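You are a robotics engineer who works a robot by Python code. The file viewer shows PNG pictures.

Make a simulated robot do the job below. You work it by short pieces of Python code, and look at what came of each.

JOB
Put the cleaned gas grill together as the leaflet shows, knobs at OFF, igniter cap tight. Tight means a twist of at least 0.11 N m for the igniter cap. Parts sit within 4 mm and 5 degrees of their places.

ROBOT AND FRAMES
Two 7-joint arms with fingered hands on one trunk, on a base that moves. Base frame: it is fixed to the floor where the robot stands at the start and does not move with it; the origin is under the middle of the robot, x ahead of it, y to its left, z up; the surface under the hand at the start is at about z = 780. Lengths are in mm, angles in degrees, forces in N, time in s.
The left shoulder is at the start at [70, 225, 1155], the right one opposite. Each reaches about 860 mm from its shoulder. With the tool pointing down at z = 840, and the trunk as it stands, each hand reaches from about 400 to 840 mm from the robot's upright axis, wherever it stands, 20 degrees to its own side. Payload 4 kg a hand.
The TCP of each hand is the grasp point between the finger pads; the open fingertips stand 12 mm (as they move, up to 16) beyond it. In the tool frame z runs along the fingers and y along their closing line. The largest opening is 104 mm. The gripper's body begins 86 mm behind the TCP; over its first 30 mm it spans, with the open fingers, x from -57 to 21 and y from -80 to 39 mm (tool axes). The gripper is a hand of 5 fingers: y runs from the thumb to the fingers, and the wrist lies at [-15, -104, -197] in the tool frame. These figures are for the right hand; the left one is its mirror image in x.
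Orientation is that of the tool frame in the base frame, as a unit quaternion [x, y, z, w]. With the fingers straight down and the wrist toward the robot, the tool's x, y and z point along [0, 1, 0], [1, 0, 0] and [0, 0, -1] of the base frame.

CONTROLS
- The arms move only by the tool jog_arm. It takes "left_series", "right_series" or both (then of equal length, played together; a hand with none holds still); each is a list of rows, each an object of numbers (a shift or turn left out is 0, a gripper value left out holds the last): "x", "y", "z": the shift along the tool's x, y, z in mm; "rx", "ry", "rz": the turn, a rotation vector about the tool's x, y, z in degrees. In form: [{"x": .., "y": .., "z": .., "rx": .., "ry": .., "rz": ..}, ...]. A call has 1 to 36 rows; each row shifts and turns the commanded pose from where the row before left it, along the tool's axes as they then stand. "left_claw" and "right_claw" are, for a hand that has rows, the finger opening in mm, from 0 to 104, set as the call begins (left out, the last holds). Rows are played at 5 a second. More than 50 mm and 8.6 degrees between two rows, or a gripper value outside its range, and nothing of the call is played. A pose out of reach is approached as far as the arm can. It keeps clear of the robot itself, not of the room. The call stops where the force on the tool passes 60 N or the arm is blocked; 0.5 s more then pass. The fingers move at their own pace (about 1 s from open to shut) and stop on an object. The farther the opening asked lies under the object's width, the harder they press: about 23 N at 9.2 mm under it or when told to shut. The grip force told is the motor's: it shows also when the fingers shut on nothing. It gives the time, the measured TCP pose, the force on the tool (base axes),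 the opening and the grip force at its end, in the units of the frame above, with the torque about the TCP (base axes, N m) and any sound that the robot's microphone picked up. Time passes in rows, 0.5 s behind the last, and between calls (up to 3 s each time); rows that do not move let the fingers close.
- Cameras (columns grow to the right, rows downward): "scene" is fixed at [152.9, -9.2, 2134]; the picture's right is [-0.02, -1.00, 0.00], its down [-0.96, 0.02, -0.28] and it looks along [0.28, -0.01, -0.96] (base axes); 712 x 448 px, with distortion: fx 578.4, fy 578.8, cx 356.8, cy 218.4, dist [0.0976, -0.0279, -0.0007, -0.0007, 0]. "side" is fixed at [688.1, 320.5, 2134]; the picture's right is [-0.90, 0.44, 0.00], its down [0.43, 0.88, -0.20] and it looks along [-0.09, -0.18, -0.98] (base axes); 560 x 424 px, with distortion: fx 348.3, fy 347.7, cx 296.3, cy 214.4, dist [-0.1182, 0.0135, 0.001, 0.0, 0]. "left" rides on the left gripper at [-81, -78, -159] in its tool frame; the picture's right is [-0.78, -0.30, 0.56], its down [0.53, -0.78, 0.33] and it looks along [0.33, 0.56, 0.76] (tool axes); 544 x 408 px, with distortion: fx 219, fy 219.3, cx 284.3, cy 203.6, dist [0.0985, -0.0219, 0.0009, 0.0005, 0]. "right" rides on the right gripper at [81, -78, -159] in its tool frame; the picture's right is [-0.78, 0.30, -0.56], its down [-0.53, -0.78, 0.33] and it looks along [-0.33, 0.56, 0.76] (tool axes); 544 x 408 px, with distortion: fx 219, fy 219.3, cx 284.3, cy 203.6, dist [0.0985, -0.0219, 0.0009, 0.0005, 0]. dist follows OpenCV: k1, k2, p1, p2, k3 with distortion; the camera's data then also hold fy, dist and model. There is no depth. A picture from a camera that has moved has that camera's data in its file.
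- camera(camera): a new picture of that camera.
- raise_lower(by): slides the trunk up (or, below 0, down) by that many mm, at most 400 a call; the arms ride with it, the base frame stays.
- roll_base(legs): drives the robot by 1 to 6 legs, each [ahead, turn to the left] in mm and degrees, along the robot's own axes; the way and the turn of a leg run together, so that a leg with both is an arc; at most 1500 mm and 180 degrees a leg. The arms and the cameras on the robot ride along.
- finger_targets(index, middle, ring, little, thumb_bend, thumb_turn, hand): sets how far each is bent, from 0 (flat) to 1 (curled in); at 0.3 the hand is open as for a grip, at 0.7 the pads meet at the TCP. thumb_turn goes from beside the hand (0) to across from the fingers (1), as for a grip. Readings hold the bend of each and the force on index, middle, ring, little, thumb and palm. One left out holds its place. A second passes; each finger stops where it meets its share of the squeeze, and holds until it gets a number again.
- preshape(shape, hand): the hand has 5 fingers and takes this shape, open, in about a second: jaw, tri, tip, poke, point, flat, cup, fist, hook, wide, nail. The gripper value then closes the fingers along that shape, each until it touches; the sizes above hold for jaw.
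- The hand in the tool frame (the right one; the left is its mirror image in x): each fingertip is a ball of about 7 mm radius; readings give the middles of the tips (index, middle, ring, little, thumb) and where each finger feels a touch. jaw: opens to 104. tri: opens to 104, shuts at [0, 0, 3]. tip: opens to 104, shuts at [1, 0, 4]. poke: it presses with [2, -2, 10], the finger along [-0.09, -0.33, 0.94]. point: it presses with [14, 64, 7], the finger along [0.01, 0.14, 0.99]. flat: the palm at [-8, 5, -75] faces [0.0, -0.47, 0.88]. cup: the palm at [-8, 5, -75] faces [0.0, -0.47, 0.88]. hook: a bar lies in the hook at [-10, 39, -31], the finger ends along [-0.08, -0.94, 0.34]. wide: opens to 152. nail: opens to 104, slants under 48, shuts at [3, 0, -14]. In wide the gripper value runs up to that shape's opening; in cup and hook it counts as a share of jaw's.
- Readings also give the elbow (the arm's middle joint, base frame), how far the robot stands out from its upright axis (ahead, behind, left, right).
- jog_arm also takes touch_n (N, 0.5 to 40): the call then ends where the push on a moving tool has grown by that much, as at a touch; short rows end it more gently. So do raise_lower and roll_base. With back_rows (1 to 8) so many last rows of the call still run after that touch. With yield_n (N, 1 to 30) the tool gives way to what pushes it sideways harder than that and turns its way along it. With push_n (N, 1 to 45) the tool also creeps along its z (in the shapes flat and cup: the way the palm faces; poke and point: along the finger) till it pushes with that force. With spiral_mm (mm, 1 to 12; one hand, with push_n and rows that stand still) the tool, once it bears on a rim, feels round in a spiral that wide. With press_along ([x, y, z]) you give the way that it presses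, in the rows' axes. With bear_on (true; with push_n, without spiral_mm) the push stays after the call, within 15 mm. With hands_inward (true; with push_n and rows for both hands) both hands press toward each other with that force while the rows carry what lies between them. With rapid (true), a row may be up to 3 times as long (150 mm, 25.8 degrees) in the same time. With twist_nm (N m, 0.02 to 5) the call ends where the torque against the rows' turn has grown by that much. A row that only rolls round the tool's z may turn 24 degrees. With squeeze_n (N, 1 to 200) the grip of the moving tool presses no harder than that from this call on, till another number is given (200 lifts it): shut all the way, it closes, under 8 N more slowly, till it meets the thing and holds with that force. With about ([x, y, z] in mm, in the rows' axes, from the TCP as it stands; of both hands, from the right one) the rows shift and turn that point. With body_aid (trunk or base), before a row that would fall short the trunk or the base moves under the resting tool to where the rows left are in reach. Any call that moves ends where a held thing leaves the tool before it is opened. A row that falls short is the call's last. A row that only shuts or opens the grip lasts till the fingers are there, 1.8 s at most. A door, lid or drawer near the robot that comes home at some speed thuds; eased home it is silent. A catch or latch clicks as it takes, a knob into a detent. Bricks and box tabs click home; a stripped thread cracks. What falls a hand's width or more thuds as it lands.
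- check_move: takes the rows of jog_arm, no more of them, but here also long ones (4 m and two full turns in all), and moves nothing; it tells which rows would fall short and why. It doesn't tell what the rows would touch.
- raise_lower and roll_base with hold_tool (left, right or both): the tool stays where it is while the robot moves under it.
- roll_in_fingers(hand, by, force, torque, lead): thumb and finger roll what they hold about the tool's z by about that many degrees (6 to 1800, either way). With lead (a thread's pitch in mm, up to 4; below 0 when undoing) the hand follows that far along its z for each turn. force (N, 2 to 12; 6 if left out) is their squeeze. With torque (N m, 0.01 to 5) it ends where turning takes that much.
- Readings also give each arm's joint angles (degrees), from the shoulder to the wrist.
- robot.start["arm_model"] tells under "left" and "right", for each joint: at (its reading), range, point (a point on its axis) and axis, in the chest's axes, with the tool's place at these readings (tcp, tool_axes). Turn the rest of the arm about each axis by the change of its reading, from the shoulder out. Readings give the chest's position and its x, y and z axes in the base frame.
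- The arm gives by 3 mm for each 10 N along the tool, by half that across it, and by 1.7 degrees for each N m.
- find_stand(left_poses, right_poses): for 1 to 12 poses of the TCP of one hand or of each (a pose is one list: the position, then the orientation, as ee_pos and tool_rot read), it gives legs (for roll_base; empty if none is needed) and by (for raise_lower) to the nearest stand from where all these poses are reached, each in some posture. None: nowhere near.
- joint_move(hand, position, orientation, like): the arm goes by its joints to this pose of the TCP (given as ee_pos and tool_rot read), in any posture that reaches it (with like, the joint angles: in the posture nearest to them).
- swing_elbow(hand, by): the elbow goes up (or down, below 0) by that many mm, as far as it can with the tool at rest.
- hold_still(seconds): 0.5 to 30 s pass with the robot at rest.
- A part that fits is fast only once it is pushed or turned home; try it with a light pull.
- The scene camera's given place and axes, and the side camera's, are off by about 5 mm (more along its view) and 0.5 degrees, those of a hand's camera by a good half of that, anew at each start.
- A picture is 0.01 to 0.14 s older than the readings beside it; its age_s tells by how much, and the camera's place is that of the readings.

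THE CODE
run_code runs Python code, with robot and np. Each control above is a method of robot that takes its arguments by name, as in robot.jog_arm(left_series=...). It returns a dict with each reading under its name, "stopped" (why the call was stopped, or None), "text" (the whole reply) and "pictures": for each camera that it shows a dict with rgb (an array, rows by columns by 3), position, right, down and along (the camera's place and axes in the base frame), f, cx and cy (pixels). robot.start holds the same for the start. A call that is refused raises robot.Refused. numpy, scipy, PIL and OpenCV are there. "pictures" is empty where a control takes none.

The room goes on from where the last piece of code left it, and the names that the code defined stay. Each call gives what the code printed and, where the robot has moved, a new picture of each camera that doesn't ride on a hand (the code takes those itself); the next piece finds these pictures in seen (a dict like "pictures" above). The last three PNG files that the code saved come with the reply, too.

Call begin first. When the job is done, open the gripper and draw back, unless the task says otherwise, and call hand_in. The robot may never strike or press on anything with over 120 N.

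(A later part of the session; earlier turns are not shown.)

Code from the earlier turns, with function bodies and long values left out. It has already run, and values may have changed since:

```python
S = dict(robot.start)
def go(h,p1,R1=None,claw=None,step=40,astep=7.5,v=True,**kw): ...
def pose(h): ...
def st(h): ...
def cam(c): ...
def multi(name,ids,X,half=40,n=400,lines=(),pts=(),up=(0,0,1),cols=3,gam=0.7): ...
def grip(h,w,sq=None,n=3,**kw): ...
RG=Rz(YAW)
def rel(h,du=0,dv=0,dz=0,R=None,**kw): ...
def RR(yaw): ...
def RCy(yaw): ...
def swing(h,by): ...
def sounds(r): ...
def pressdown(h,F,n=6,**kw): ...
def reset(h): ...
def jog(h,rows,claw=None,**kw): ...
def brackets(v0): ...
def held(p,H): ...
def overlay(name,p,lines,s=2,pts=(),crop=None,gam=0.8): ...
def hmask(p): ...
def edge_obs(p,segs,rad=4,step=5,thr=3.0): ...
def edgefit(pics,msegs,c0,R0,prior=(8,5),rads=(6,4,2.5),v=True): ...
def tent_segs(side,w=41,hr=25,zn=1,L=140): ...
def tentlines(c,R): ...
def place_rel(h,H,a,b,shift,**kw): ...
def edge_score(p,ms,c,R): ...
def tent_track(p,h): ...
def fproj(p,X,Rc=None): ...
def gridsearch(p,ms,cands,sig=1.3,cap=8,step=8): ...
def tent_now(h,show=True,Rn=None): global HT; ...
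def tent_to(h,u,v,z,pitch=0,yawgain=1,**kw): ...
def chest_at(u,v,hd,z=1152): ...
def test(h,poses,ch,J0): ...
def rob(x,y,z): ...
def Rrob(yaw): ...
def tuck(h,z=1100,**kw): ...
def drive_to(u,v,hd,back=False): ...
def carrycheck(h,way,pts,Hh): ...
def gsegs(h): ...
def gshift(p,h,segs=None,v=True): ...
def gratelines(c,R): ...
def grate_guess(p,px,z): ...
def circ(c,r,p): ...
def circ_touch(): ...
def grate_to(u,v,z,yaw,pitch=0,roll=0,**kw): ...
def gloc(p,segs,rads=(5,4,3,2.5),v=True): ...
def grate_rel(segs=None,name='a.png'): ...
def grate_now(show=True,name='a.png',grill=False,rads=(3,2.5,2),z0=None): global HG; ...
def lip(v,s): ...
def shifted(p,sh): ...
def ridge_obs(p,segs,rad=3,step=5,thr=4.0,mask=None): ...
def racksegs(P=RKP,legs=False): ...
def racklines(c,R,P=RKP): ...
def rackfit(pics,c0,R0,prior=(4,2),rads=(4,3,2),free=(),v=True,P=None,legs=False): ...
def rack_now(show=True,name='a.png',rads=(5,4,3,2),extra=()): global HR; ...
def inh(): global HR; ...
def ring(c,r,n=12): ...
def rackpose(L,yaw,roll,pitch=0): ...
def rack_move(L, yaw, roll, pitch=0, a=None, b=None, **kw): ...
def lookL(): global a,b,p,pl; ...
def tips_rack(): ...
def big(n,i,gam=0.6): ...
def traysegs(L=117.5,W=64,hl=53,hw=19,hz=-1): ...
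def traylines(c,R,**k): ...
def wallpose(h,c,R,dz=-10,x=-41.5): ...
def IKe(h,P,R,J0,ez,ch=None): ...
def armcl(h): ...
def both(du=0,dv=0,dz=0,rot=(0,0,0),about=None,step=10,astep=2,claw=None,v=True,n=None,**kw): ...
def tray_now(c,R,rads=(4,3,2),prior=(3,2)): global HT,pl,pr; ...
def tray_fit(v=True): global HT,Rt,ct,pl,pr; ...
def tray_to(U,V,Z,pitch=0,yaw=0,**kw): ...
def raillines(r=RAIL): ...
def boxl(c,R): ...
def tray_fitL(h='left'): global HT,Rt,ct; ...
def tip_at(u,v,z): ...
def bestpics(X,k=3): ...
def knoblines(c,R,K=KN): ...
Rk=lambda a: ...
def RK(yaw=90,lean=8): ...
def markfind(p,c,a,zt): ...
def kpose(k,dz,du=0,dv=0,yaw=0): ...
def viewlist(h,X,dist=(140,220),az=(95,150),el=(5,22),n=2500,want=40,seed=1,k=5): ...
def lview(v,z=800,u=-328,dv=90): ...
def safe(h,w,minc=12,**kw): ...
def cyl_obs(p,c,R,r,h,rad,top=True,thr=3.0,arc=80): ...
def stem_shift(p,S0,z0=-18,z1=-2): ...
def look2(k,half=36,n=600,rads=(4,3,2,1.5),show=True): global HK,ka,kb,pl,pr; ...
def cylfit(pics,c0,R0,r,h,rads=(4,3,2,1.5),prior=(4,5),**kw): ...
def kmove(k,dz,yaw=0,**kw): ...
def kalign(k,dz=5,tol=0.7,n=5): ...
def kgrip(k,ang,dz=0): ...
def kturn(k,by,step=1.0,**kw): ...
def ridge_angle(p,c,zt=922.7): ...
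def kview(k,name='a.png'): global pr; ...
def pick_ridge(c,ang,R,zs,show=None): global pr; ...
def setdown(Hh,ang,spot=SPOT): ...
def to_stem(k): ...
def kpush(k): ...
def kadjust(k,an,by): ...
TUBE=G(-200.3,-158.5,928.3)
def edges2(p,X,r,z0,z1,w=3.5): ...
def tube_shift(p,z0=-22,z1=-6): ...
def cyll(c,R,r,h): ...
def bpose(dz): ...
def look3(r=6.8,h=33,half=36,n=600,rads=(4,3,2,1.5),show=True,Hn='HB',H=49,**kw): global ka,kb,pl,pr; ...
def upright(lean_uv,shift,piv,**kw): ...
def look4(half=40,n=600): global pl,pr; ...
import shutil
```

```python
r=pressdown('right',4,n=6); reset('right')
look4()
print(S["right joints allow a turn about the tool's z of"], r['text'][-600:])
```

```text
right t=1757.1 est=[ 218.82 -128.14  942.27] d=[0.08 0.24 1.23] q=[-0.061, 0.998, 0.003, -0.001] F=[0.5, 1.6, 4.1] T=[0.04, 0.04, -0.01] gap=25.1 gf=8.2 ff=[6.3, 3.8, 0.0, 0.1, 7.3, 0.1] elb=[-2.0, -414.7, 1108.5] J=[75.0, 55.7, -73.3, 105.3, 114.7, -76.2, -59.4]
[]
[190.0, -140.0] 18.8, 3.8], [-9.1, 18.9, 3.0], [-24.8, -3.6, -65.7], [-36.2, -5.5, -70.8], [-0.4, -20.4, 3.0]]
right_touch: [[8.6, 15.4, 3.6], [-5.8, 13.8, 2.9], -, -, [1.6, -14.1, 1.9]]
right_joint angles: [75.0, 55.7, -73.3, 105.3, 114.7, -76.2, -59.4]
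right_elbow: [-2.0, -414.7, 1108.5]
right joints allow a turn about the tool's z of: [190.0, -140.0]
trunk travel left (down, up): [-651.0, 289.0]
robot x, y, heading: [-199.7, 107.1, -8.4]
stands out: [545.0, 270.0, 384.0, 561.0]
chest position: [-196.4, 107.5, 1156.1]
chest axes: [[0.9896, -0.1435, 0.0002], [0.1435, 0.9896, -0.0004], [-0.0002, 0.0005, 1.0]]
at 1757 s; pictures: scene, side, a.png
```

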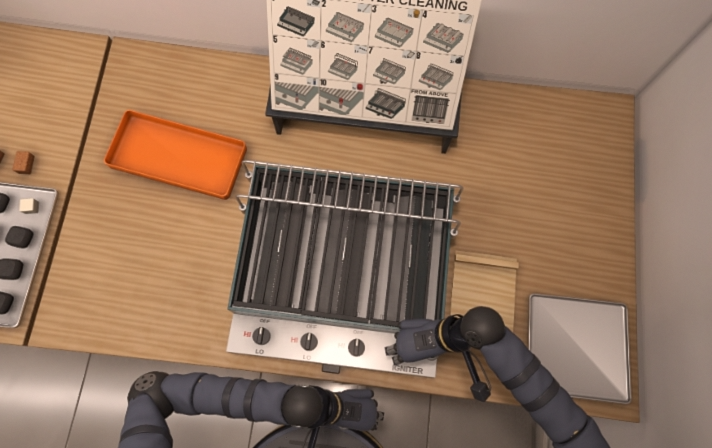

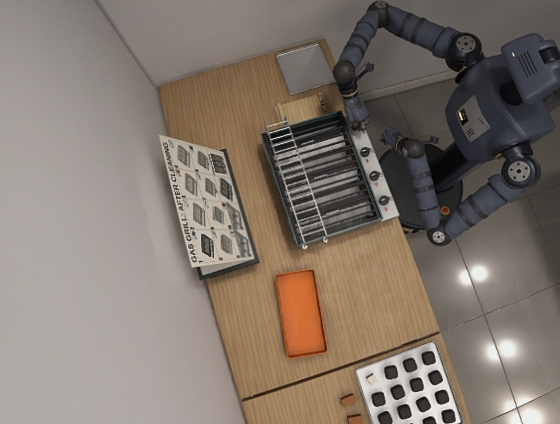

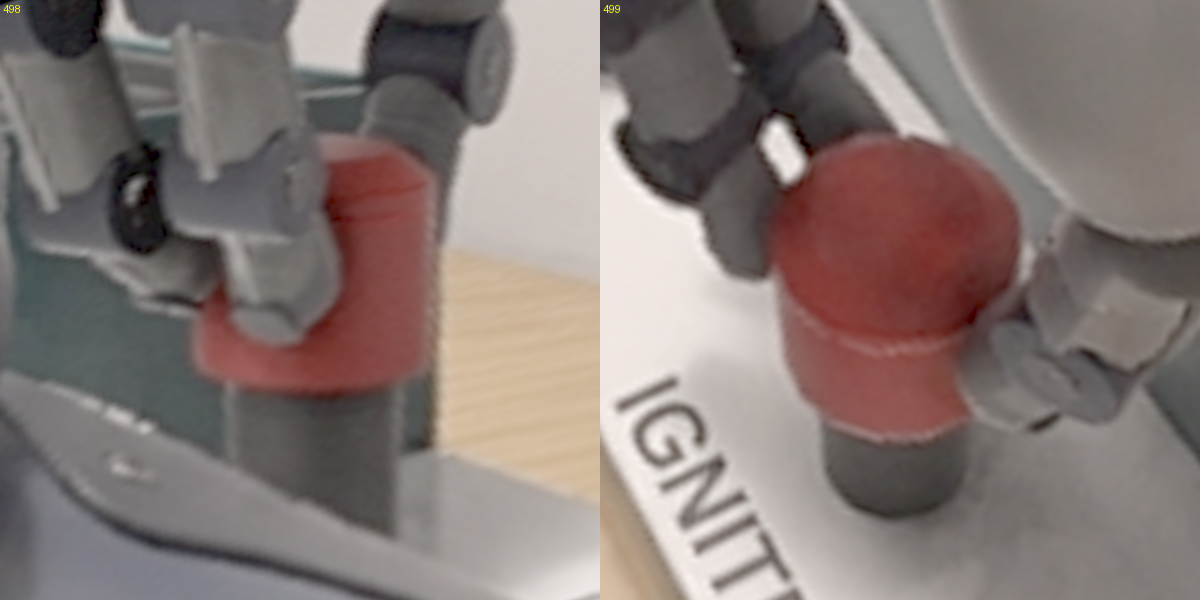

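```python
def yawof(h='right'):
    y=RG.inv().apply(pose(h)[1].apply([0,1,0])); return np.degrees(np.arctan2(y[1],y[0]))
def stroke(by,step=5,**kw):
    n=int(round(abs(by)/step)); y0=yawof()
    r=jog('right',[{'rz':by/n}]*n,**kw); reset('right'); st('right'); print('  stroke',round(y0,1),'->',round(yawof(),1),r['stopped'],sounds(r)); return r
print(yawof())
r=stroke(48,4,push_n=4,twist_nm=0.14)
look4()
```

```text
104.92510504966916
right t=1759.9 est=[ 218.98 -128.03  942.01] d=[-0.18 -0.07  0.99] q=[0.348, 0.938, -0.003, -0.002] F=[-1.2, -0.5, 3.3] T=[0.05, 0.0, 0.02] gap=25.2 gf=7.9 ff=[5.5, 2.7, 0.1, 0.0, 8.1, 0.1] elb=[-56.2, -438.0, 1122.0] J=[74.3, 65.9, -74.8, 124.3, 85.3, -57.6, -0.2]
  stroke 104.9 -> 57.2 None []
at 1760 s; pictures: scene, side, a.png
```

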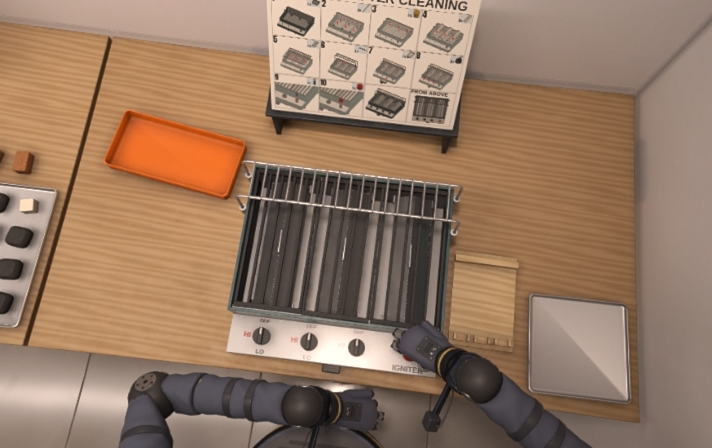

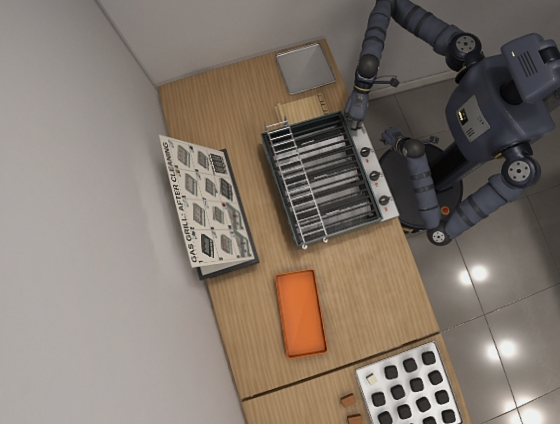

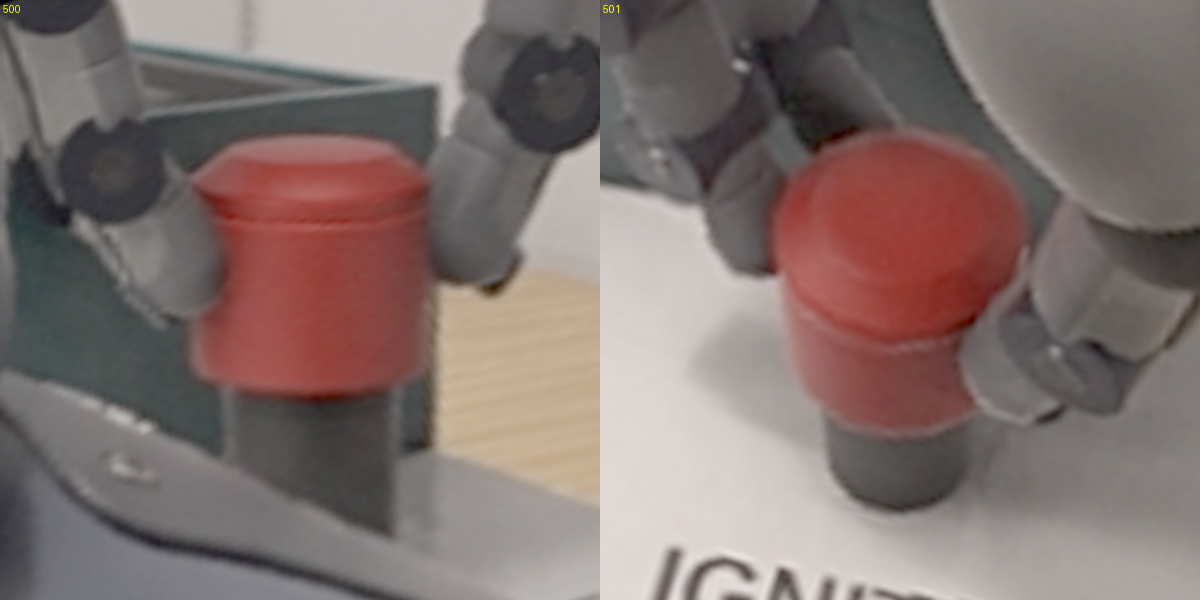

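```python
PC=np.array([219.0,-128.0,943.0]); TOT=47.7
def cycle(y0=124,by=60,sq=10,tw=0.14,push=4,z=None):
    global TOT
    p,R=pose('right'); 
    go('right',p+[0,0,0.3*max(0,S['right_ft_force'][2])],R,v=False)
    jog('right',[{'z':0}]*3,claw=39); 
    zc=pose('right')[0][2] if z is None else z
    go('right',np.r_[PC[:2],zc],RR(y0),astep=8,v=False,touch_n=4)
    if abs(yawof()-y0)>2: print('short',yawof()); st('right'); return None
    grip('right',0,sq=sq,n=6)
    ya=yawof(); r=stroke(by,4,push_n=push,twist_nm=tw); TOT+=ya-yawof(); print('  total',round(TOT)); return r
r=cycle(); look4()
```

```text
right t=1768.4 est=[ 219.79 -127.94  942.27] d=[ 0.21  0.04 -0.37] q=[-0.223, 0.975, 0.0, 0.004] F=[0.1, -0.2, 0.4] T=[-0.01, 0.0, 0.03] gap=24.9 gf=10.0 ff=[2.8, 4.7, 0.0, 0.0, 8.6, 0.0] elb=[26.2, -393.8, 1101.9] J=[74.1, 49.6, -71.3, 99.2, 116.5, -88.2, -75.0]
   tips [[8.0, 20.6, 3.8], [-9.2, 19.9, 4.1], [-25.1, -4.7, -65.1], [-36.5, -5.9, -70.5], [0.7, -17.4, 3.6]]
right t=1771.8 est=[ 218.43 -128.58  939.51] d=[-0.53 -0.02  1.29] q=[0.292, 0.956, 0.003, 0.004] F=[-3.5, -0.1, 4.3] T=[0.0, 0.03, 0.0] gap=25.9 gf=10.0 ff=[3.5, 4.6, 0.1, 0.1, 10.0, 0.0] elb=[-52.4, -435.1, 1110.2] J=[70.3, 65.3, -70.8, 122.1, 90.0, -58.3, -10.7]
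  stroke 123.8 -> 64.0 None []
  total 108
at 1772 s; pictures: scene, side, a.png
```

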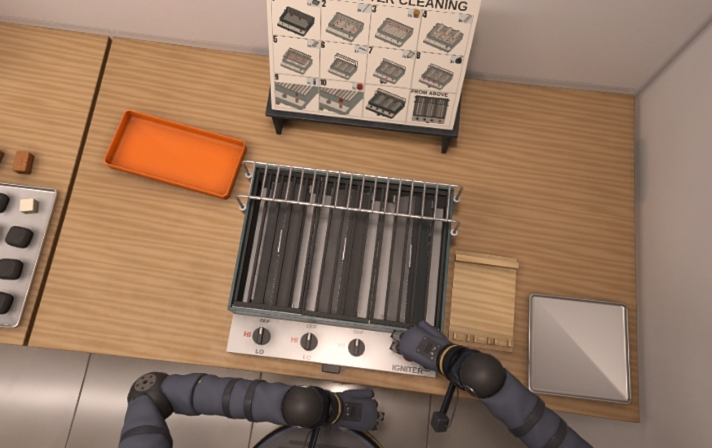

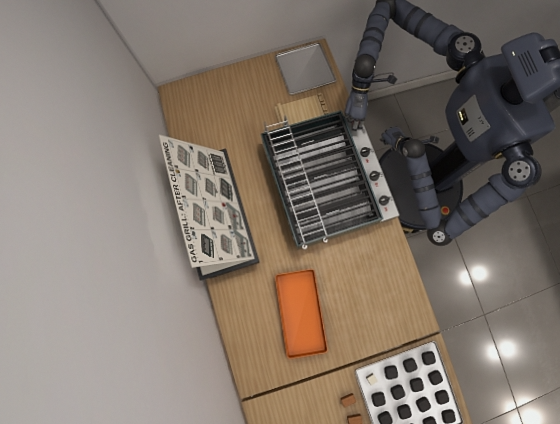

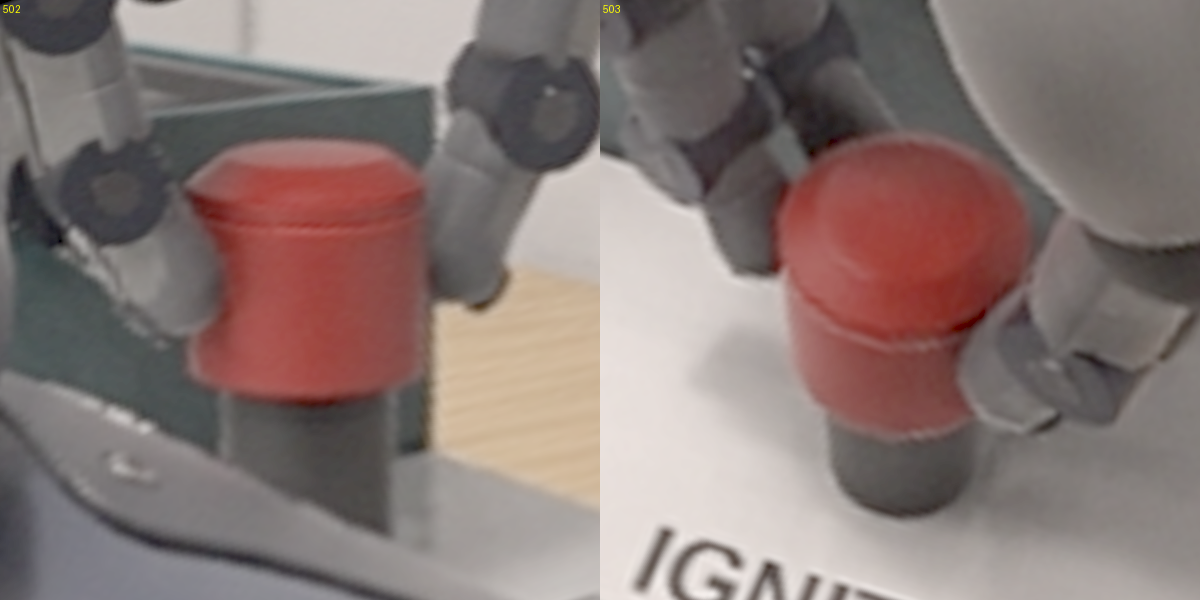

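```python
PC=np.array([218.2,-127.5,943.0])
def capz(p):
    # height of the cap's lower edge (front) against the firebox corner is read in the picture
    return None
ids=[500,502]
for k in range(2):
    r=cycle(z=943.0-TOT/360*3)
    a=cam('left'); ids.append(a['id'])
    if r is None or r['stopped']: break
multi('a.png',ids,TUBE+[0,0,5],32,n=500,gam=0.5,cols=2)
```

```text
right t=1779.7 est=[ 218.68 -128.22  942.28] d=[ 0.22 -0.18  0.22] q=[-0.225, 0.974, 0.0, -0.003] F=[-0.3, 1.0, 0.0] T=[0.01, 0.0, -0.05] gap=23.6 gf=6.7 ff=[2.9, 4.4, 0.0, 0.0, 6.3, 0.1] elb=[27.8, -391.8, 1097.7] J=[72.5, 48.8, -69.1, 98.8, 115.8, -89.8, -74.1]
   tips [[8.4, 20.2, 4.3], [-9.3, 18.6, 3.0], [-25.2, -5.0, -65.1], [-37.3, -4.3, -70.4], [0.0, -20.9, 2.8]]
right t=1783.2 est=[ 219.79 -126.94  940.2 ] d=[-0.19 -0.06  1.5 ] q=[0.294, 0.956, 0.0, -0.001] F=[-1.3, -0.4, 5.0] T=[0.01, -0.02, 0.03] gap=23.9 gf=10.4 ff=[4.0, 5.4, 0.1, 0.0, 10.4, 0.1] elb=[-51.8, -433.0, 1108.0] J=[68.4, 64.5, -68.2, 121.9, 89.5, -60.2, -10.0]
  stroke 124.0 -> 63.7 None []
  total 168
right t=1791.2 est=[ 217.3  -129.18  941.96] d=[-0.4  -0.82  0.14] q=[-0.227, 0.974, 0.0, -0.003] F=[0.8, 0.9, -0.2] T=[0.05, 0.04, -0.01] gap=25.0 gf=9.7 ff=[3.4, 6.3, 0.0, 0.1, 8.1, 0.0] elb=[29.3, -391.7, 1089.2] J=[70.5, 48.7, -66.6, 99.2, 114.7, -91.1, -73.7]
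   tips [[9.2, 18.8, 4.4], [-9.4, 19.8, 4.0], [-24.9, -4.0, -64.8], [-36.6, -4.7, -71.0], [-0.2, -20.5, 3.0]]
right t=1794.6 est=[ 216.34 -126.54  940.5 ] d=[0.06 0.64 0.9 ] q=[0.288, 0.958, 0.003, 0.0] F=[0.4, 4.3, 3.0] T=[0.03, -0.01, 0.05] gap=23.6 gf=10.3 ff=[5.3, 6.7, 0.0, 0.0, 7.7, 0.0] elb=[-55.4, -433.9, 1099.3] J=[65.3, 64.4, -65.1, 122.1, 89.4, -60.9, -11.1]
  stroke 124.0 -> 64.5 None []
  total 227
at 1795 s; pictures: scene, side, a.png
```

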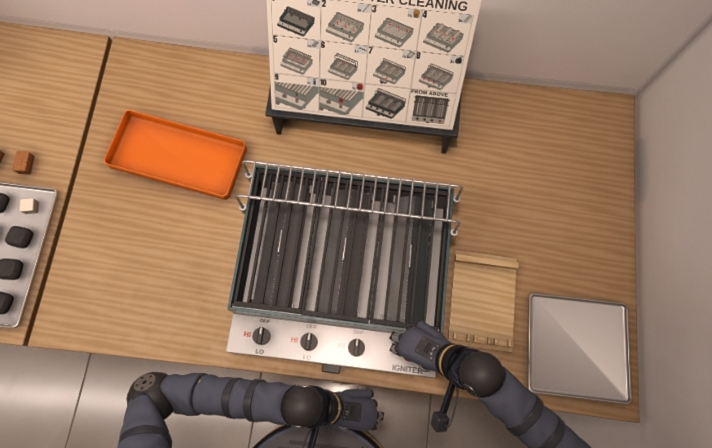

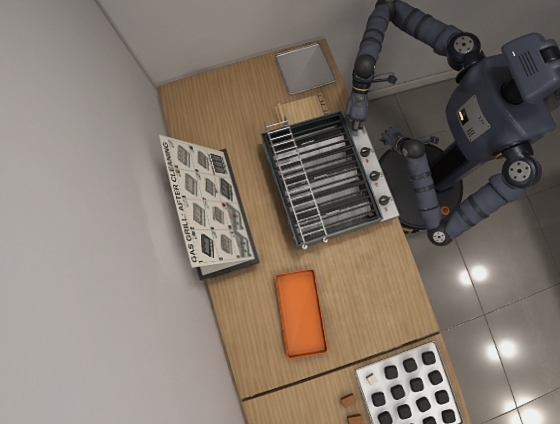

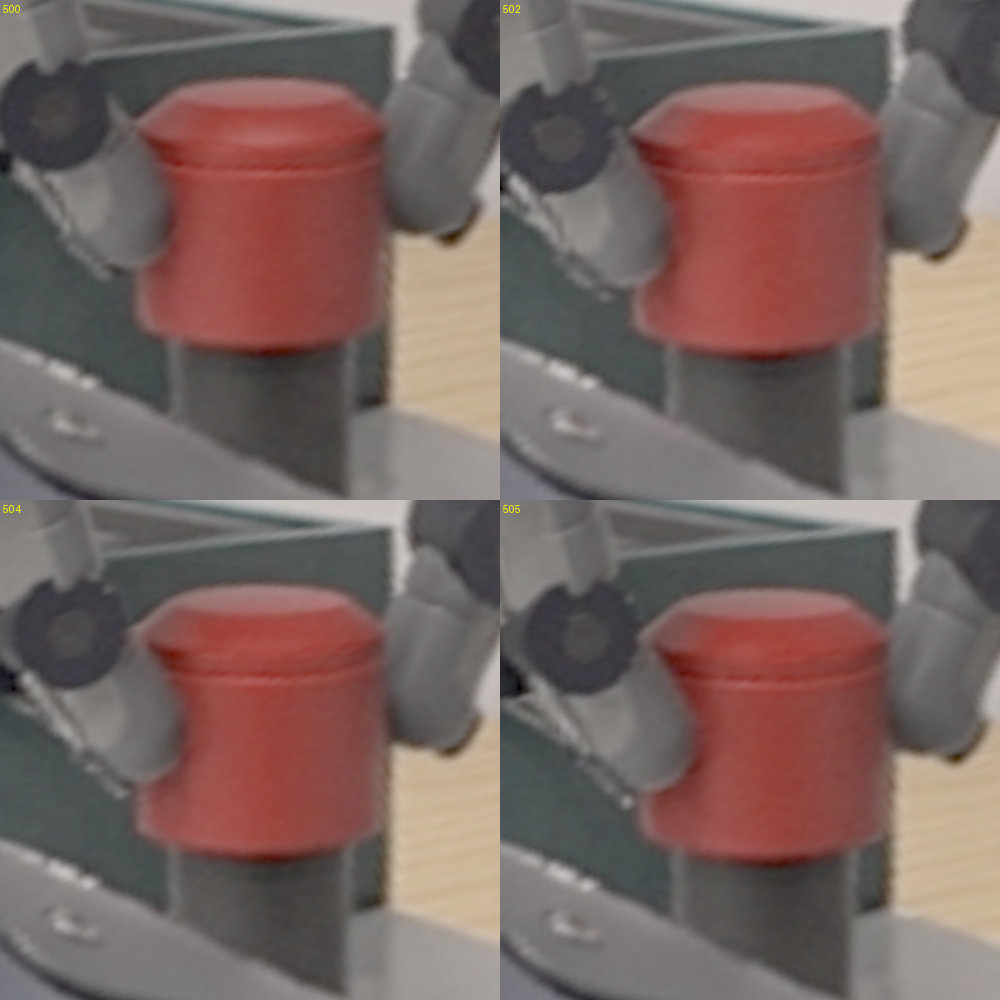

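```python
def cycle(y0=120,by=57,sq=15,tw=0.14,push=3,z=None,step=3):
    global TOT
    p,R=pose('right'); 
    go('right',p+[0,0,0.3*max(0,S['right_ft_force'][2])],R,v=False)
    jog('right',[{'z':0}]*3,claw=39); 
    zc=pose('right')[0][2] if z is None else z
    go('right',np.r_[PC[:2],zc],RR(y0),astep=8,v=False,touch_n=4)
    if abs(yawof()-y0)>2: print('short',yawof()); st('right'); return None
    grip('right',0,sq=sq,n=6)
    ya=yawof(); r=stroke(by,step,push_n=push,twist_nm=tw); TOT+=ya-yawof(); print('  total',round(TOT)); return r
ids=[505]
for k in range(3):
    r=cycle(z=943.0-TOT/360*2.7)
    a=cam('left'); ids.append(a['id'])
    if r is None or r['stopped'] or abs(S['right_wrist_torque'][2])>0.09: break
multi('a.png',ids,TUBE+[0,0,5],32,n=500,gam=0.5,cols=2)
```

```text
right t=1802.1 est=[ 218.2  -128.63  941.95] d=[-0.1  -0.37  0.25] q=[-0.188, 0.982, -0.004, -0.002] F=[-2.2, 2.8, -0.3] T=[0.04, 0.03, 0.05] gap=23.9 gf=15.2 ff=[7.3, 6.6, 0.0, 0.0, 11.9, 0.0] elb=[18.5, -395.0, 1084.3] J=[69.1, 49.5, -65.1, 100.4, 113.2, -89.1, -69.9]
   tips [[8.3, 19.6, 4.2], [-9.3, 20.3, 4.4], [-24.6, -3.7, -66.3], [-37.3, -5.3, -70.4], [0.2, -19.1, 2.4]]
right t=1806.3 est=[ 217.13 -128.49  940.12] d=[-0.33  0.39  0.78] q=[0.304, 0.953, -0.003, -0.002] F=[-2.2, 2.6, 2.6] T=[-0.01, 0.0, 0.02] gap=24.9 gf=14.5 ff=[9.3, 6.9, 0.0, 0.1, 13.7, 0.1] elb=[-52.6, -433.3, 1100.5] J=[64.4, 64.0, -63.9, 122.5, 87.3, -61.9, -8.3]
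  stroke 119.8 -> 62.5 None []
  total 285
right t=1815.0 est=[ 218.74 -128.04  940.47] d=[ 0.26 -0.16 -0.77] q=[-0.19, 0.982, 0.001, 0.001] F=[-1.0, 0.7, 0.0] T=[-0.01, -0.01, -0.04] gap=23.7 gf=10.4 ff=[4.7, 5.3, 0.0, 0.0, 8.6, 0.1] elb=[22.6, -393.7, 1080.0] J=[67.7, 49.3, -63.5, 100.3, 112.6, -89.4, -70.2]
   tips [[9.0, 19.5, 4.5], [-9.3, 18.9, 4.1], [-24.6, -4.9, -65.2], [-37.2, -5.9, -70.1], [-0.2, -19.9, 3.5]]
right t=1819.2 est=[ 218.11 -128.08  937.97] d=[-0.51  0.18  0.93] q=[0.299, 0.954, 0.001, 0.001] F=[-3.4, 1.2, 3.1] T=[0.02, 0.0, -0.01] gap=23.1 gf=14.6 ff=[6.7, 7.7, 0.0, 0.0, 14.9, 0.0] elb=[-52.0, -432.4, 1092.4] J=[62.5, 63.7, -62.2, 122.3, 87.1, -62.0, -9.4]
  stroke 119.9 -> 63.1 None []
  total 341
right t=1826.6 est=[ 219.09 -127.56  940.89] d=[ 1.01 -0.04 -0.09] q=[-0.19, 0.982, 0.001, 0.001] F=[0.9, -1.2, -0.1] T=[0.01, -0.01, 0.02] gap=23.3 gf=15.0 ff=[7.1, 7.5, 0.0, 0.0, 13.8, 0.1] elb=[21.7, -388.5, 1078.3] J=[66.8, 48.8, -62.1, 100.2, 111.9, -90.2, -69.8]
   tips [[9.1, 18.7, 4.4], [-8.0, 17.3, 4.5], [-24.6, -5.3, -65.0], [-37.7, -6.2, -69.8], [0.0, -19.5, 3.1]]
right t=1830.8 est=[ 220.15 -128.22  939.39] d=[-0.05 -0.18  1.11] q=[0.302, 0.953, -0.002, 0.003] F=[-0.3, -1.2, 3.7] T=[0.03, 0.06, 0.01] gap=22.1 gf=14.9 ff=[7.7, 5.8, 0.0, 0.0, 14.4, 0.0] elb=[-52.5, -431.3, 1087.3] J=[61.3, 63.1, -60.5, 122.2, 86.3, -63.1, -8.9]
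  stroke 119.9 -> 62.8 None []
  total 399
at 1831 s; pictures: scene, side, a.png
```

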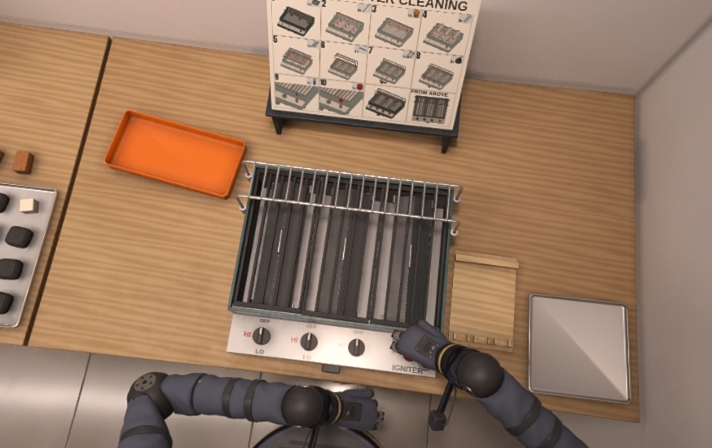

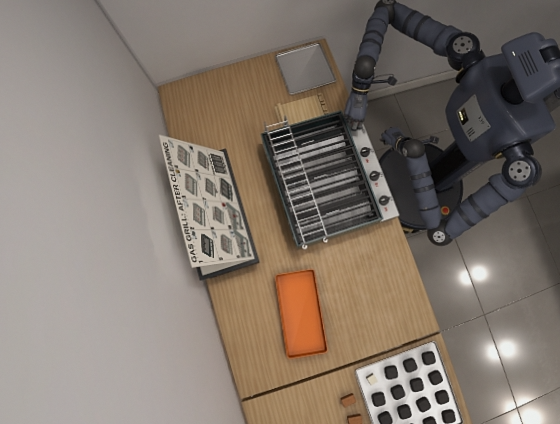

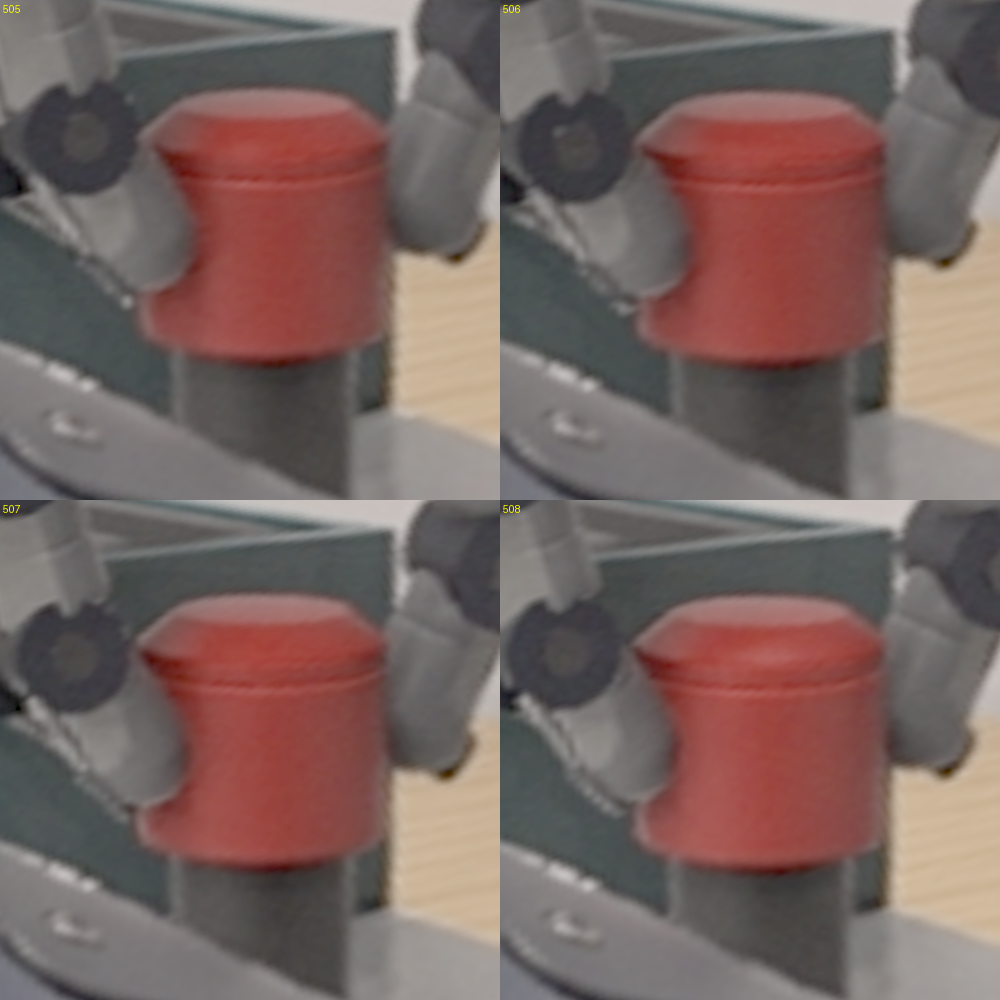

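```python
ids=[508]
for k in range(3):
    r=cycle(z=943.0-TOT/360*2.2)
    a=cam('left'); ids.append(a['id'])
    if r is None or r['stopped'] or abs(S['right_wrist_torque'][2])>0.09: break
multi('a.png',ids,TUBE+[0,0,5],32,n=500,gam=0.5,cols=2)
```

```text
right t=1838.7 est=[ 218.25 -126.61  939.54] d=[ 1.05 -0.29 -0.54] q=[-0.19, 0.982, 0.004, -0.003] F=[-0.2, -2.7, 0.2] T=[0.0, 0.03, 0.0] gap=22.6 gf=15.1 ff=[7.1, 5.5, 0.1, 0.0, 14.2, 0.0] elb=[20.5, -391.5, 1072.9] J=[66.0, 48.5, -61.1, 100.1, 112.0, -90.8, -69.6]
   tips [[8.8, 18.5, 4.9], [-9.0, 18.5, 1.9], [-24.9, -5.4, -65.8], [-36.7, -6.1, -70.4], [0.0, -19.9, 2.6]]
right t=1842.9 est=[ 217.46 -126.66  936.9 ] d=[ 0.24 -0.14  0.9 ] q=[0.3, 0.954, 0.003, -0.003] F=[1.6, -0.9, 3.0] T=[0.0, -0.01, 0.0] gap=23.6 gf=15.3 ff=[8.4, 7.8, 0.1, 0.1, 15.0, 0.1] elb=[-51.2, -429.1, 1082.7] J=[60.2, 63.0, -59.3, 122.1, 87.1, -63.3, -9.6]
  stroke 119.9 -> 63.0 None []
  total 455
right t=1850.8 est=[ 218.65 -127.31  939.86] d=[ 0.05  0.01 -1.46] q=[-0.19, 0.982, -0.002, -0.001] F=[-0.3, -0.4, -1.4] T=[0.0, 0.02, 0.02] gap=24.9 gf=14.5 ff=[5.3, 7.2, 0.1, 0.0, 12.9, 0.0] elb=[20.9, -388.8, 1070.4] J=[65.6, 48.2, -60.3, 100.3, 111.0, -91.5, -69.1]
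   tips [[8.7, 18.2, 2.9], [-8.8, 18.7, 2.6], [-24.8, -3.9, -64.7], [-37.2, -4.9, -70.4], [0.3, -19.1, 3.3]]
right t=1855.0 est=[ 217.18 -126.25  937.01] d=[-0.08 -0.15  0.69] q=[0.299, 0.954, -0.001, 0.001] F=[-0.5, -1.0, 2.3] T=[0.0, 0.0, 0.01] gap=24.7 gf=14.5 ff=[6.0, 7.2, 0.0, 0.1, 14.2, 0.0] elb=[-48.1, -431.9, 1080.6] J=[59.3, 62.8, -58.1, 122.4, 86.2, -64.0, -9.4]
  stroke 119.9 -> 63.1 None []
  total 512
right t=1863.2 est=[ 218.92 -128.81  939.83] d=[ 0.18 -0.99 -0.03] q=[-0.19, 0.982, -0.001, 0.0] F=[-0.8, -0.6, 0.2] T=[0.01, -0.02, -0.01] gap=24.6 gf=9.9 ff=[4.5, 4.6, 0.0, 0.0, 9.2, 0.0] elb=[19.7, -388.1, 1062.8] J=[63.8, 47.7, -57.7, 100.2, 110.2, -92.8, -69.2]
   tips [[9.0, 19.3, 3.1], [-8.9, 20.0, 3.0], [-24.8, -4.3, -64.8], [-36.8, -5.8, -70.8], [0.8, -18.8, 3.4]]
right t=1867.5 est=[ 218.43 -126.76  937.82] d=[-0.63  0.06  1.08] q=[0.299, 0.954, 0.0, -0.002] F=[-4.2, 0.4, 3.6] T=[0.0, 0.04, 0.02] gap=24.0 gf=14.7 ff=[6.5, 6.7, 0.0, 0.0, 14.1, 0.0] elb=[-53.5, -427.6, 1073.3] J=[57.0, 62.0, -55.2, 122.2, 86.0, -65.5, -9.6]
  stroke 120.0 -> 63.1 None []
  total 569
at 1867 s; pictures: scene, side, a.png
```

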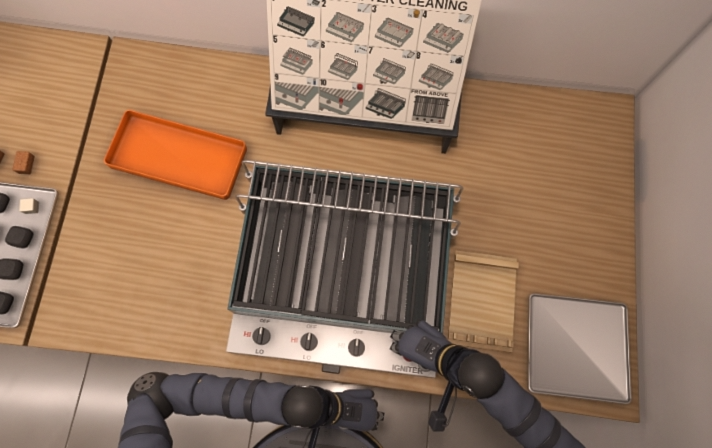

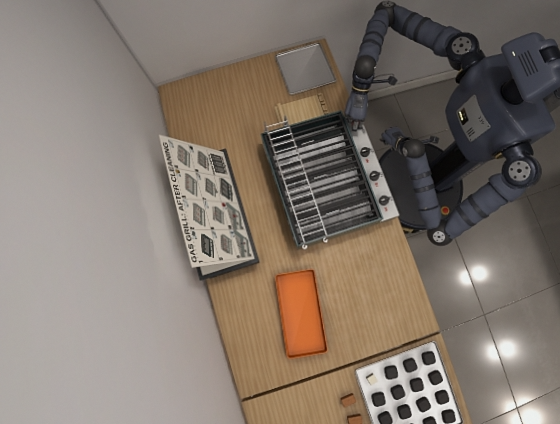

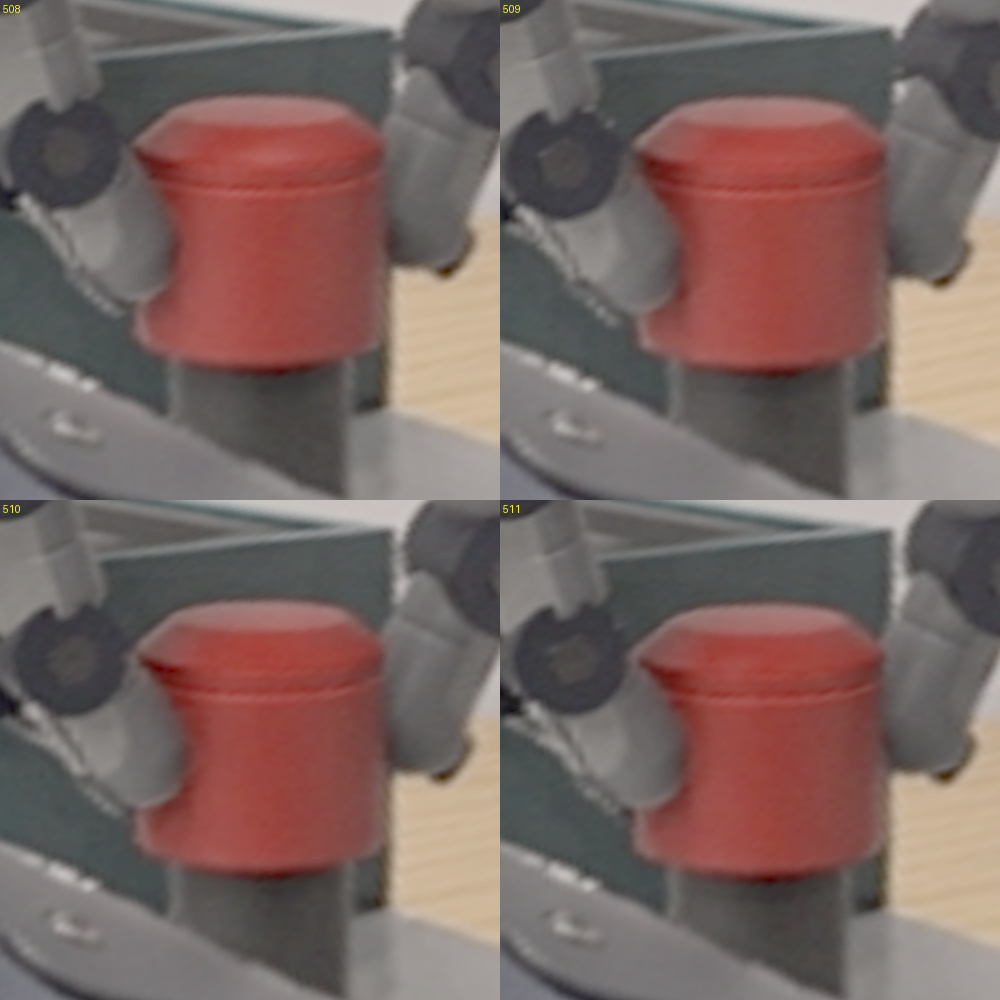

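```python
p,R=pose('right'); go('right',p+[0,0,1],R,v=False); jog('right',[{'z':0}]*3,claw=41)
swing('right',45); st('right')
ids=[511]
for k in range(3):
    r=cycle(z=943.0-TOT/360*2.1)
    a=cam('left'); ids.append(a['id'])
    if r is None or r['stopped'] or abs(S['right_wrist_torque'][2])>0.09: break
multi('a.png',ids,TUBE+[0,0,5],32,n=500,gam=0.5,cols=2)
```

```text
right t=1871.6 est=[ 218.77 -127.49  938.76] d=[ 0.33 -0.71 -0.06] q=[0.299, 0.954, 0.0, -0.002] F=[0.4, -0.4, -0.5] T=[0.0, 0.0, 0.0] gap=41.6 gf=0.0 ff=[0.0, 0.1, 0.1, 0.0, 0.0, 0.0] elb=[-53.8, -436.6, 1114.4] J=[70.7, 65.0, -71.8, 121.9, 89.3, -58.2, -9.4]
   elbow G [-427.37 -503.17 1114.4 ] out [511.0, 270.0, 384.0, 588.0]
right t=1871.6 est=[ 218.77 -127.49  938.76] d=[ 0.33 -0.71 -0.06] q=[0.299, 0.954, 0.0, -0.002] F=[0.4, -0.4, -0.5] T=[0.0, 0.0, 0.0] gap=41.6 gf=0.0 ff=[0.0, 0.1, 0.1, 0.0, 0.0, 0.0] elb=[-53.8, -436.6, 1114.4] J=[70.7, 65.0, -71.8, 121.9, 89.3, -58.2, -9.4]
right t=1878.4 est=[ 218.2  -127.5   939.68] d=[ 0.9  -1.   -0.48] q=[-0.188, 0.982, 0.0, 0.002] F=[1.1, -0.7, -0.8] T=[0.04, 0.01, 0.01] gap=23.5 gf=15.2 ff=[5.7, 5.9, 0.0, 0.0, 12.1, 0.0] elb=[20.1, -400.9, 1101.1] J=[73.1, 50.8, -71.1, 100.4, 115.7, -85.6, -71.9]
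   tips [[8.9, 18.5, 3.4], [-9.2, 18.1, 4.0], [-25.3, -4.4, -65.1], [-37.0, -6.6, -69.8], [-0.4, -18.5, 3.4]]
right t=1882.5 est=[ 218.14 -127.88  937.26] d=[-0.04 -0.02  0.84] q=[0.301, 0.954, 0.001, -0.001] F=[-0.3, -0.1, 2.8] T=[0.0, -0.01, 0.02] gap=24.7 gf=15.4 ff=[6.1, 7.6, 0.0, 0.1, 12.6, 0.1] elb=[-54.6, -435.1, 1110.8] J=[69.8, 65.2, -71.0, 122.3, 88.8, -58.2, -9.3]
  stroke 120.0 -> 62.9 None []
  total 626
right t=1890.6 est=[ 219.4  -127.79  938.64] d=[ 0.3   0.49 -0.14] q=[-0.191, 0.982, 0.0, 0.001] F=[-0.2, 1.6, -0.1] T=[0.04, 0.06, -0.01] gap=23.3 gf=14.6 ff=[7.0, 7.4, 0.0, 0.0, 12.8, 0.0] elb=[20.3, -396.3, 1096.9] J=[72.2, 50.4, -69.7, 100.2, 115.1, -86.5, -71.7]
   tips [[8.8, 19.8, 4.7], [-8.9, 17.1, 4.5], [-26.4, -4.8, -64.6], [-37.1, -4.8, -70.0], [-0.2, -19.0, 3.7]]
right t=1894.8 est=[ 218.95 -127.85  937.12] d=[-0.15  0.05  0.78] q=[0.299, 0.954, -0.001, 0.004] F=[-1.0, 0.3, 2.6] T=[0.01, -0.02, 0.04] gap=22.7 gf=15.1 ff=[6.9, 6.6, 0.0, 0.0, 13.8, 0.0] elb=[-54.7, -433.3, 1106.8] J=[68.6, 64.8, -69.3, 122.2, 88.4, -59.2, -9.4]
  stroke 120.0 -> 63.1 None []
  total 683
right t=1902.6 est=[ 218.46 -127.87  938.7 ] d=[-0.26  0.17 -0.8 ] q=[-0.188, 0.982, 0.001, -0.001] F=[-1.4, 0.3, 0.4] T=[0.02, -0.01, 0.04] gap=24.8 gf=10.7 ff=[5.5, 4.7, 0.0, 0.0, 9.5, 0.0] elb=[21.0, -393.4, 1090.2] J=[70.1, 50.0, -67.3, 100.2, 114.1, -87.4, -71.0]
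   tips [[8.8, 19.2, 4.3], [-9.5, 18.2, 3.0], [-24.8, -5.2, -64.9], [-36.9, -6.1, -70.8], [-0.4, -20.3, 2.7]]
right t=1906.8 est=[ 218.26 -128.3   937.43] d=[-0.06 -0.1   1.17] q=[0.3, 0.954, 0.0, 0.0] F=[-0.4, -0.7, 3.9] T=[0.02, 0.03, -0.01] gap=23.5 gf=14.8 ff=[7.3, 6.6, 0.0, 0.0, 13.9, 0.0] elb=[-51.9, -434.6, 1102.5] J=[65.8, 64.3, -66.6, 122.2, 87.8, -60.0, -9.3]
  stroke 119.7 -> 63.0 None []
  total 740
at 1907 s; pictures: scene, side, a.png
```

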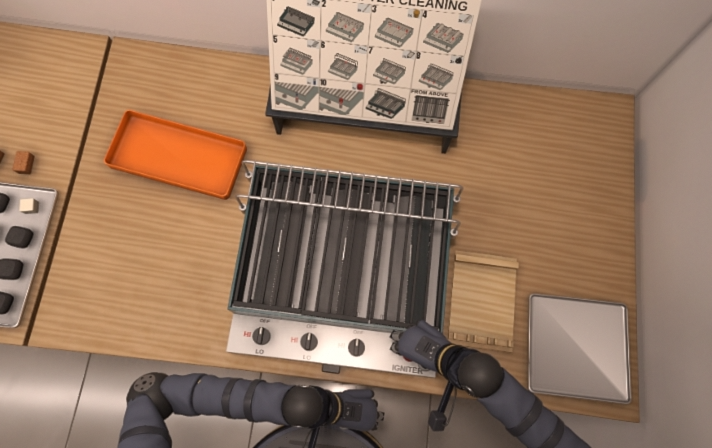

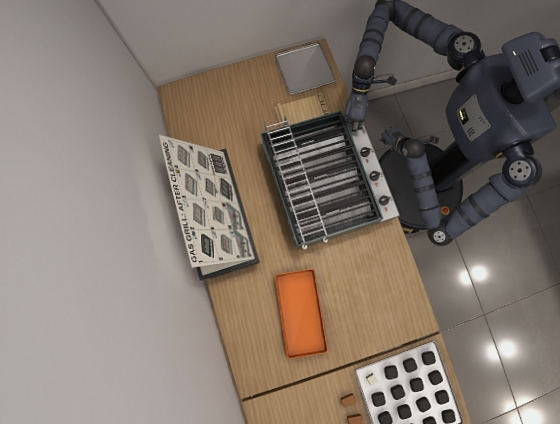

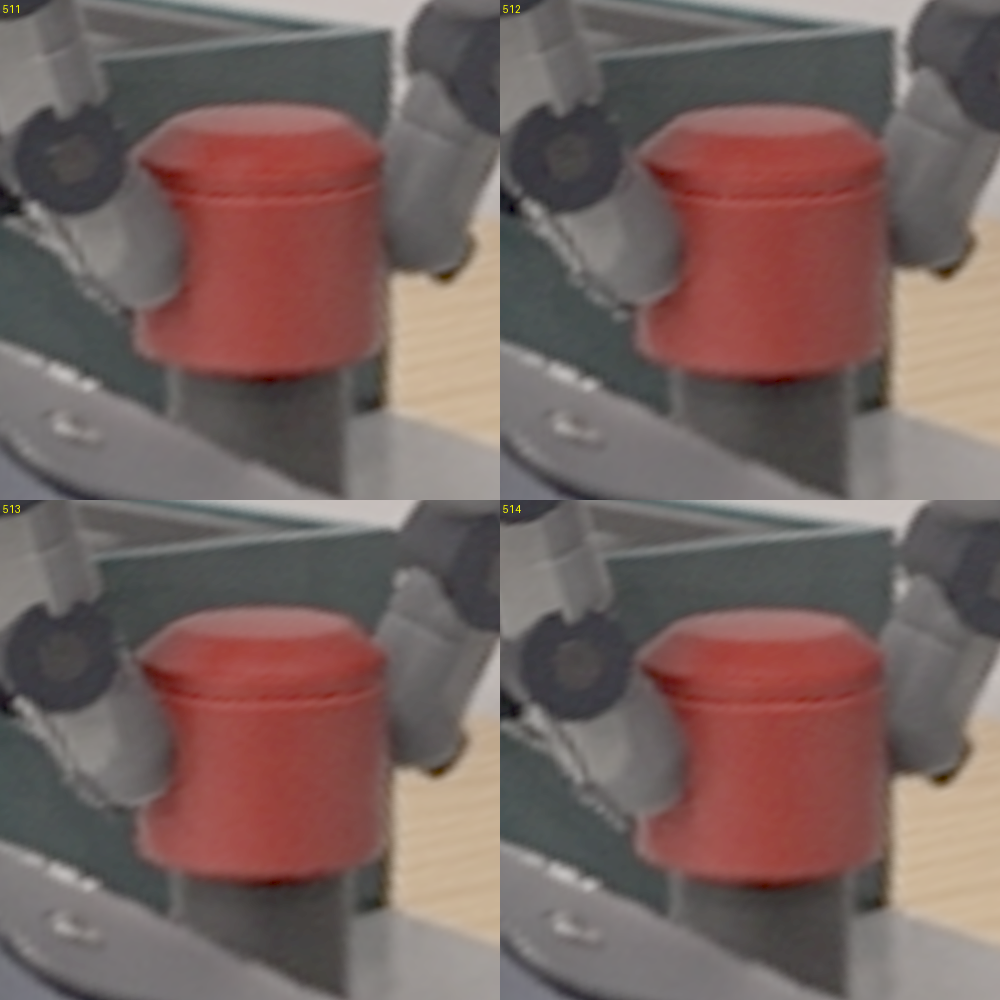

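```python
ids=[514]
for k in range(3):
    r=cycle(z=943.0-TOT/360*2.0)
    a=cam('left'); ids.append(a['id'])
    if r is None or r['stopped'] or abs(S['right_wrist_torque'][2])>0.09: break
multi('a.png',ids,TUBE+[0,0,5],32,n=500,gam=0.5,cols=2)
```

```text
right t=1914.4 est=[ 218.38 -126.55  938.3 ] d=[ 0.02  0.35 -0.8 ] q=[-0.191, 0.982, -0.001, -0.002] F=[-1.4, -1.3, -1.2] T=[0.04, 0.03, -0.02] gap=21.3 gf=10.2 ff=[4.8, 5.6, 0.1, 0.0, 10.4, 0.1] elb=[20.2, -391.9, 1087.3] J=[69.6, 49.5, -66.4, 100.3, 113.5, -88.2, -70.5]
   tips [[8.9, 16.9, 3.6], [-8.5, 17.2, 5.0], [-24.1, -5.6, -64.5], [-36.6, -4.1, -69.7], [0.9, -21.0, 2.4]]
right t=1918.6 est=[ 217.36 -126.75  935.46] d=[0.14 0.15 0.84] q=[0.303, 0.953, 0.0, -0.004] F=[0.9, 1.0, 2.8] T=[0.01, 0.04, 0.01] gap=20.9 gf=14.8 ff=[8.3, 9.2, 0.0, 0.0, 15.0, 0.1] elb=[-53.8, -433.5, 1098.0] J=[65.0, 63.9, -65.4, 122.3, 87.4, -60.8, -8.5]
  stroke 120.0 -> 62.7 None []
  total 797
right t=1927.0 est=[ 219.36 -126.83  938.82] d=[ 0.44 -0.47  0.08] q=[-0.191, 0.982, -0.001, 0.0] F=[1.4, -0.4, 0.0] T=[-0.03, -0.03, 0.07] gap=21.3 gf=14.9 ff=[7.0, 7.3, 0.1, 0.0, 14.5, 0.0] elb=[20.1, -392.7, 1080.8] J=[68.9, 49.2, -65.0, 100.2, 113.1, -88.9, -70.5]
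   tips [[7.9, 18.3, 4.0], [-8.7, 16.9, 4.6], [-24.9, -3.8, -66.1], [-37.2, -5.0, -70.9], [-0.6, -20.6, 3.4]]
right t=1931.2 est=[ 219.57 -126.99  936.58] d=[-0.07 -0.41  1.32] q=[0.3, 0.954, -0.004, 0.001] F=[-0.5, -2.8, 4.4] T=[-0.04, 0.01, 0.01] gap=21.9 gf=14.4 ff=[7.3, 6.3, 0.1, 0.0, 15.9, 0.0] elb=[-53.4, -432.2, 1092.8] J=[64.3, 63.5, -63.9, 122.1, 87.2, -62.0, -9.0]
  stroke 120.0 -> 63.0 None []
  total 854
right t=1939.7 est=[ 218.73 -126.99  938.63] d=[ 0.77 -1.31  0.37] q=[-0.19, 0.982, 0.003, 0.004] F=[1.0, -1.3, -1.0] T=[-0.03, -0.02, 0.02] gap=22.7 gf=13.2 ff=[6.0, 5.0, 0.1, 0.1, 12.4, 0.0] elb=[19.7, -395.0, 1079.0] J=[67.4, 49.3, -63.3, 100.5, 112.6, -89.2, -70.6]
   tips [[8.9, 18.4, 5.1], [-9.0, 17.2, 5.0], [-24.8, -3.6, -65.8], [-37.5, -4.6, -71.7], [0.2, -20.2, 2.9]]
right t=1943.9 est=[ 218.61 -126.93  935.4 ] d=[ 0.19 -0.27  1.2 ] q=[0.3, 0.954, 0.002, 0.003] F=[1.3, -1.8, 4.0] T=[-0.01, 0.03, -0.03] gap=21.9 gf=15.0 ff=[7.4, 7.3, 0.1, 0.1, 14.1, 0.0] elb=[-56.8, -431.6, 1089.3] J=[62.1, 63.7, -61.8, 122.5, 86.8, -61.7, -9.3]
  stroke 120.0 -> 63.0 None []
  total 911
at 1944 s; pictures: scene, side, a.png
```

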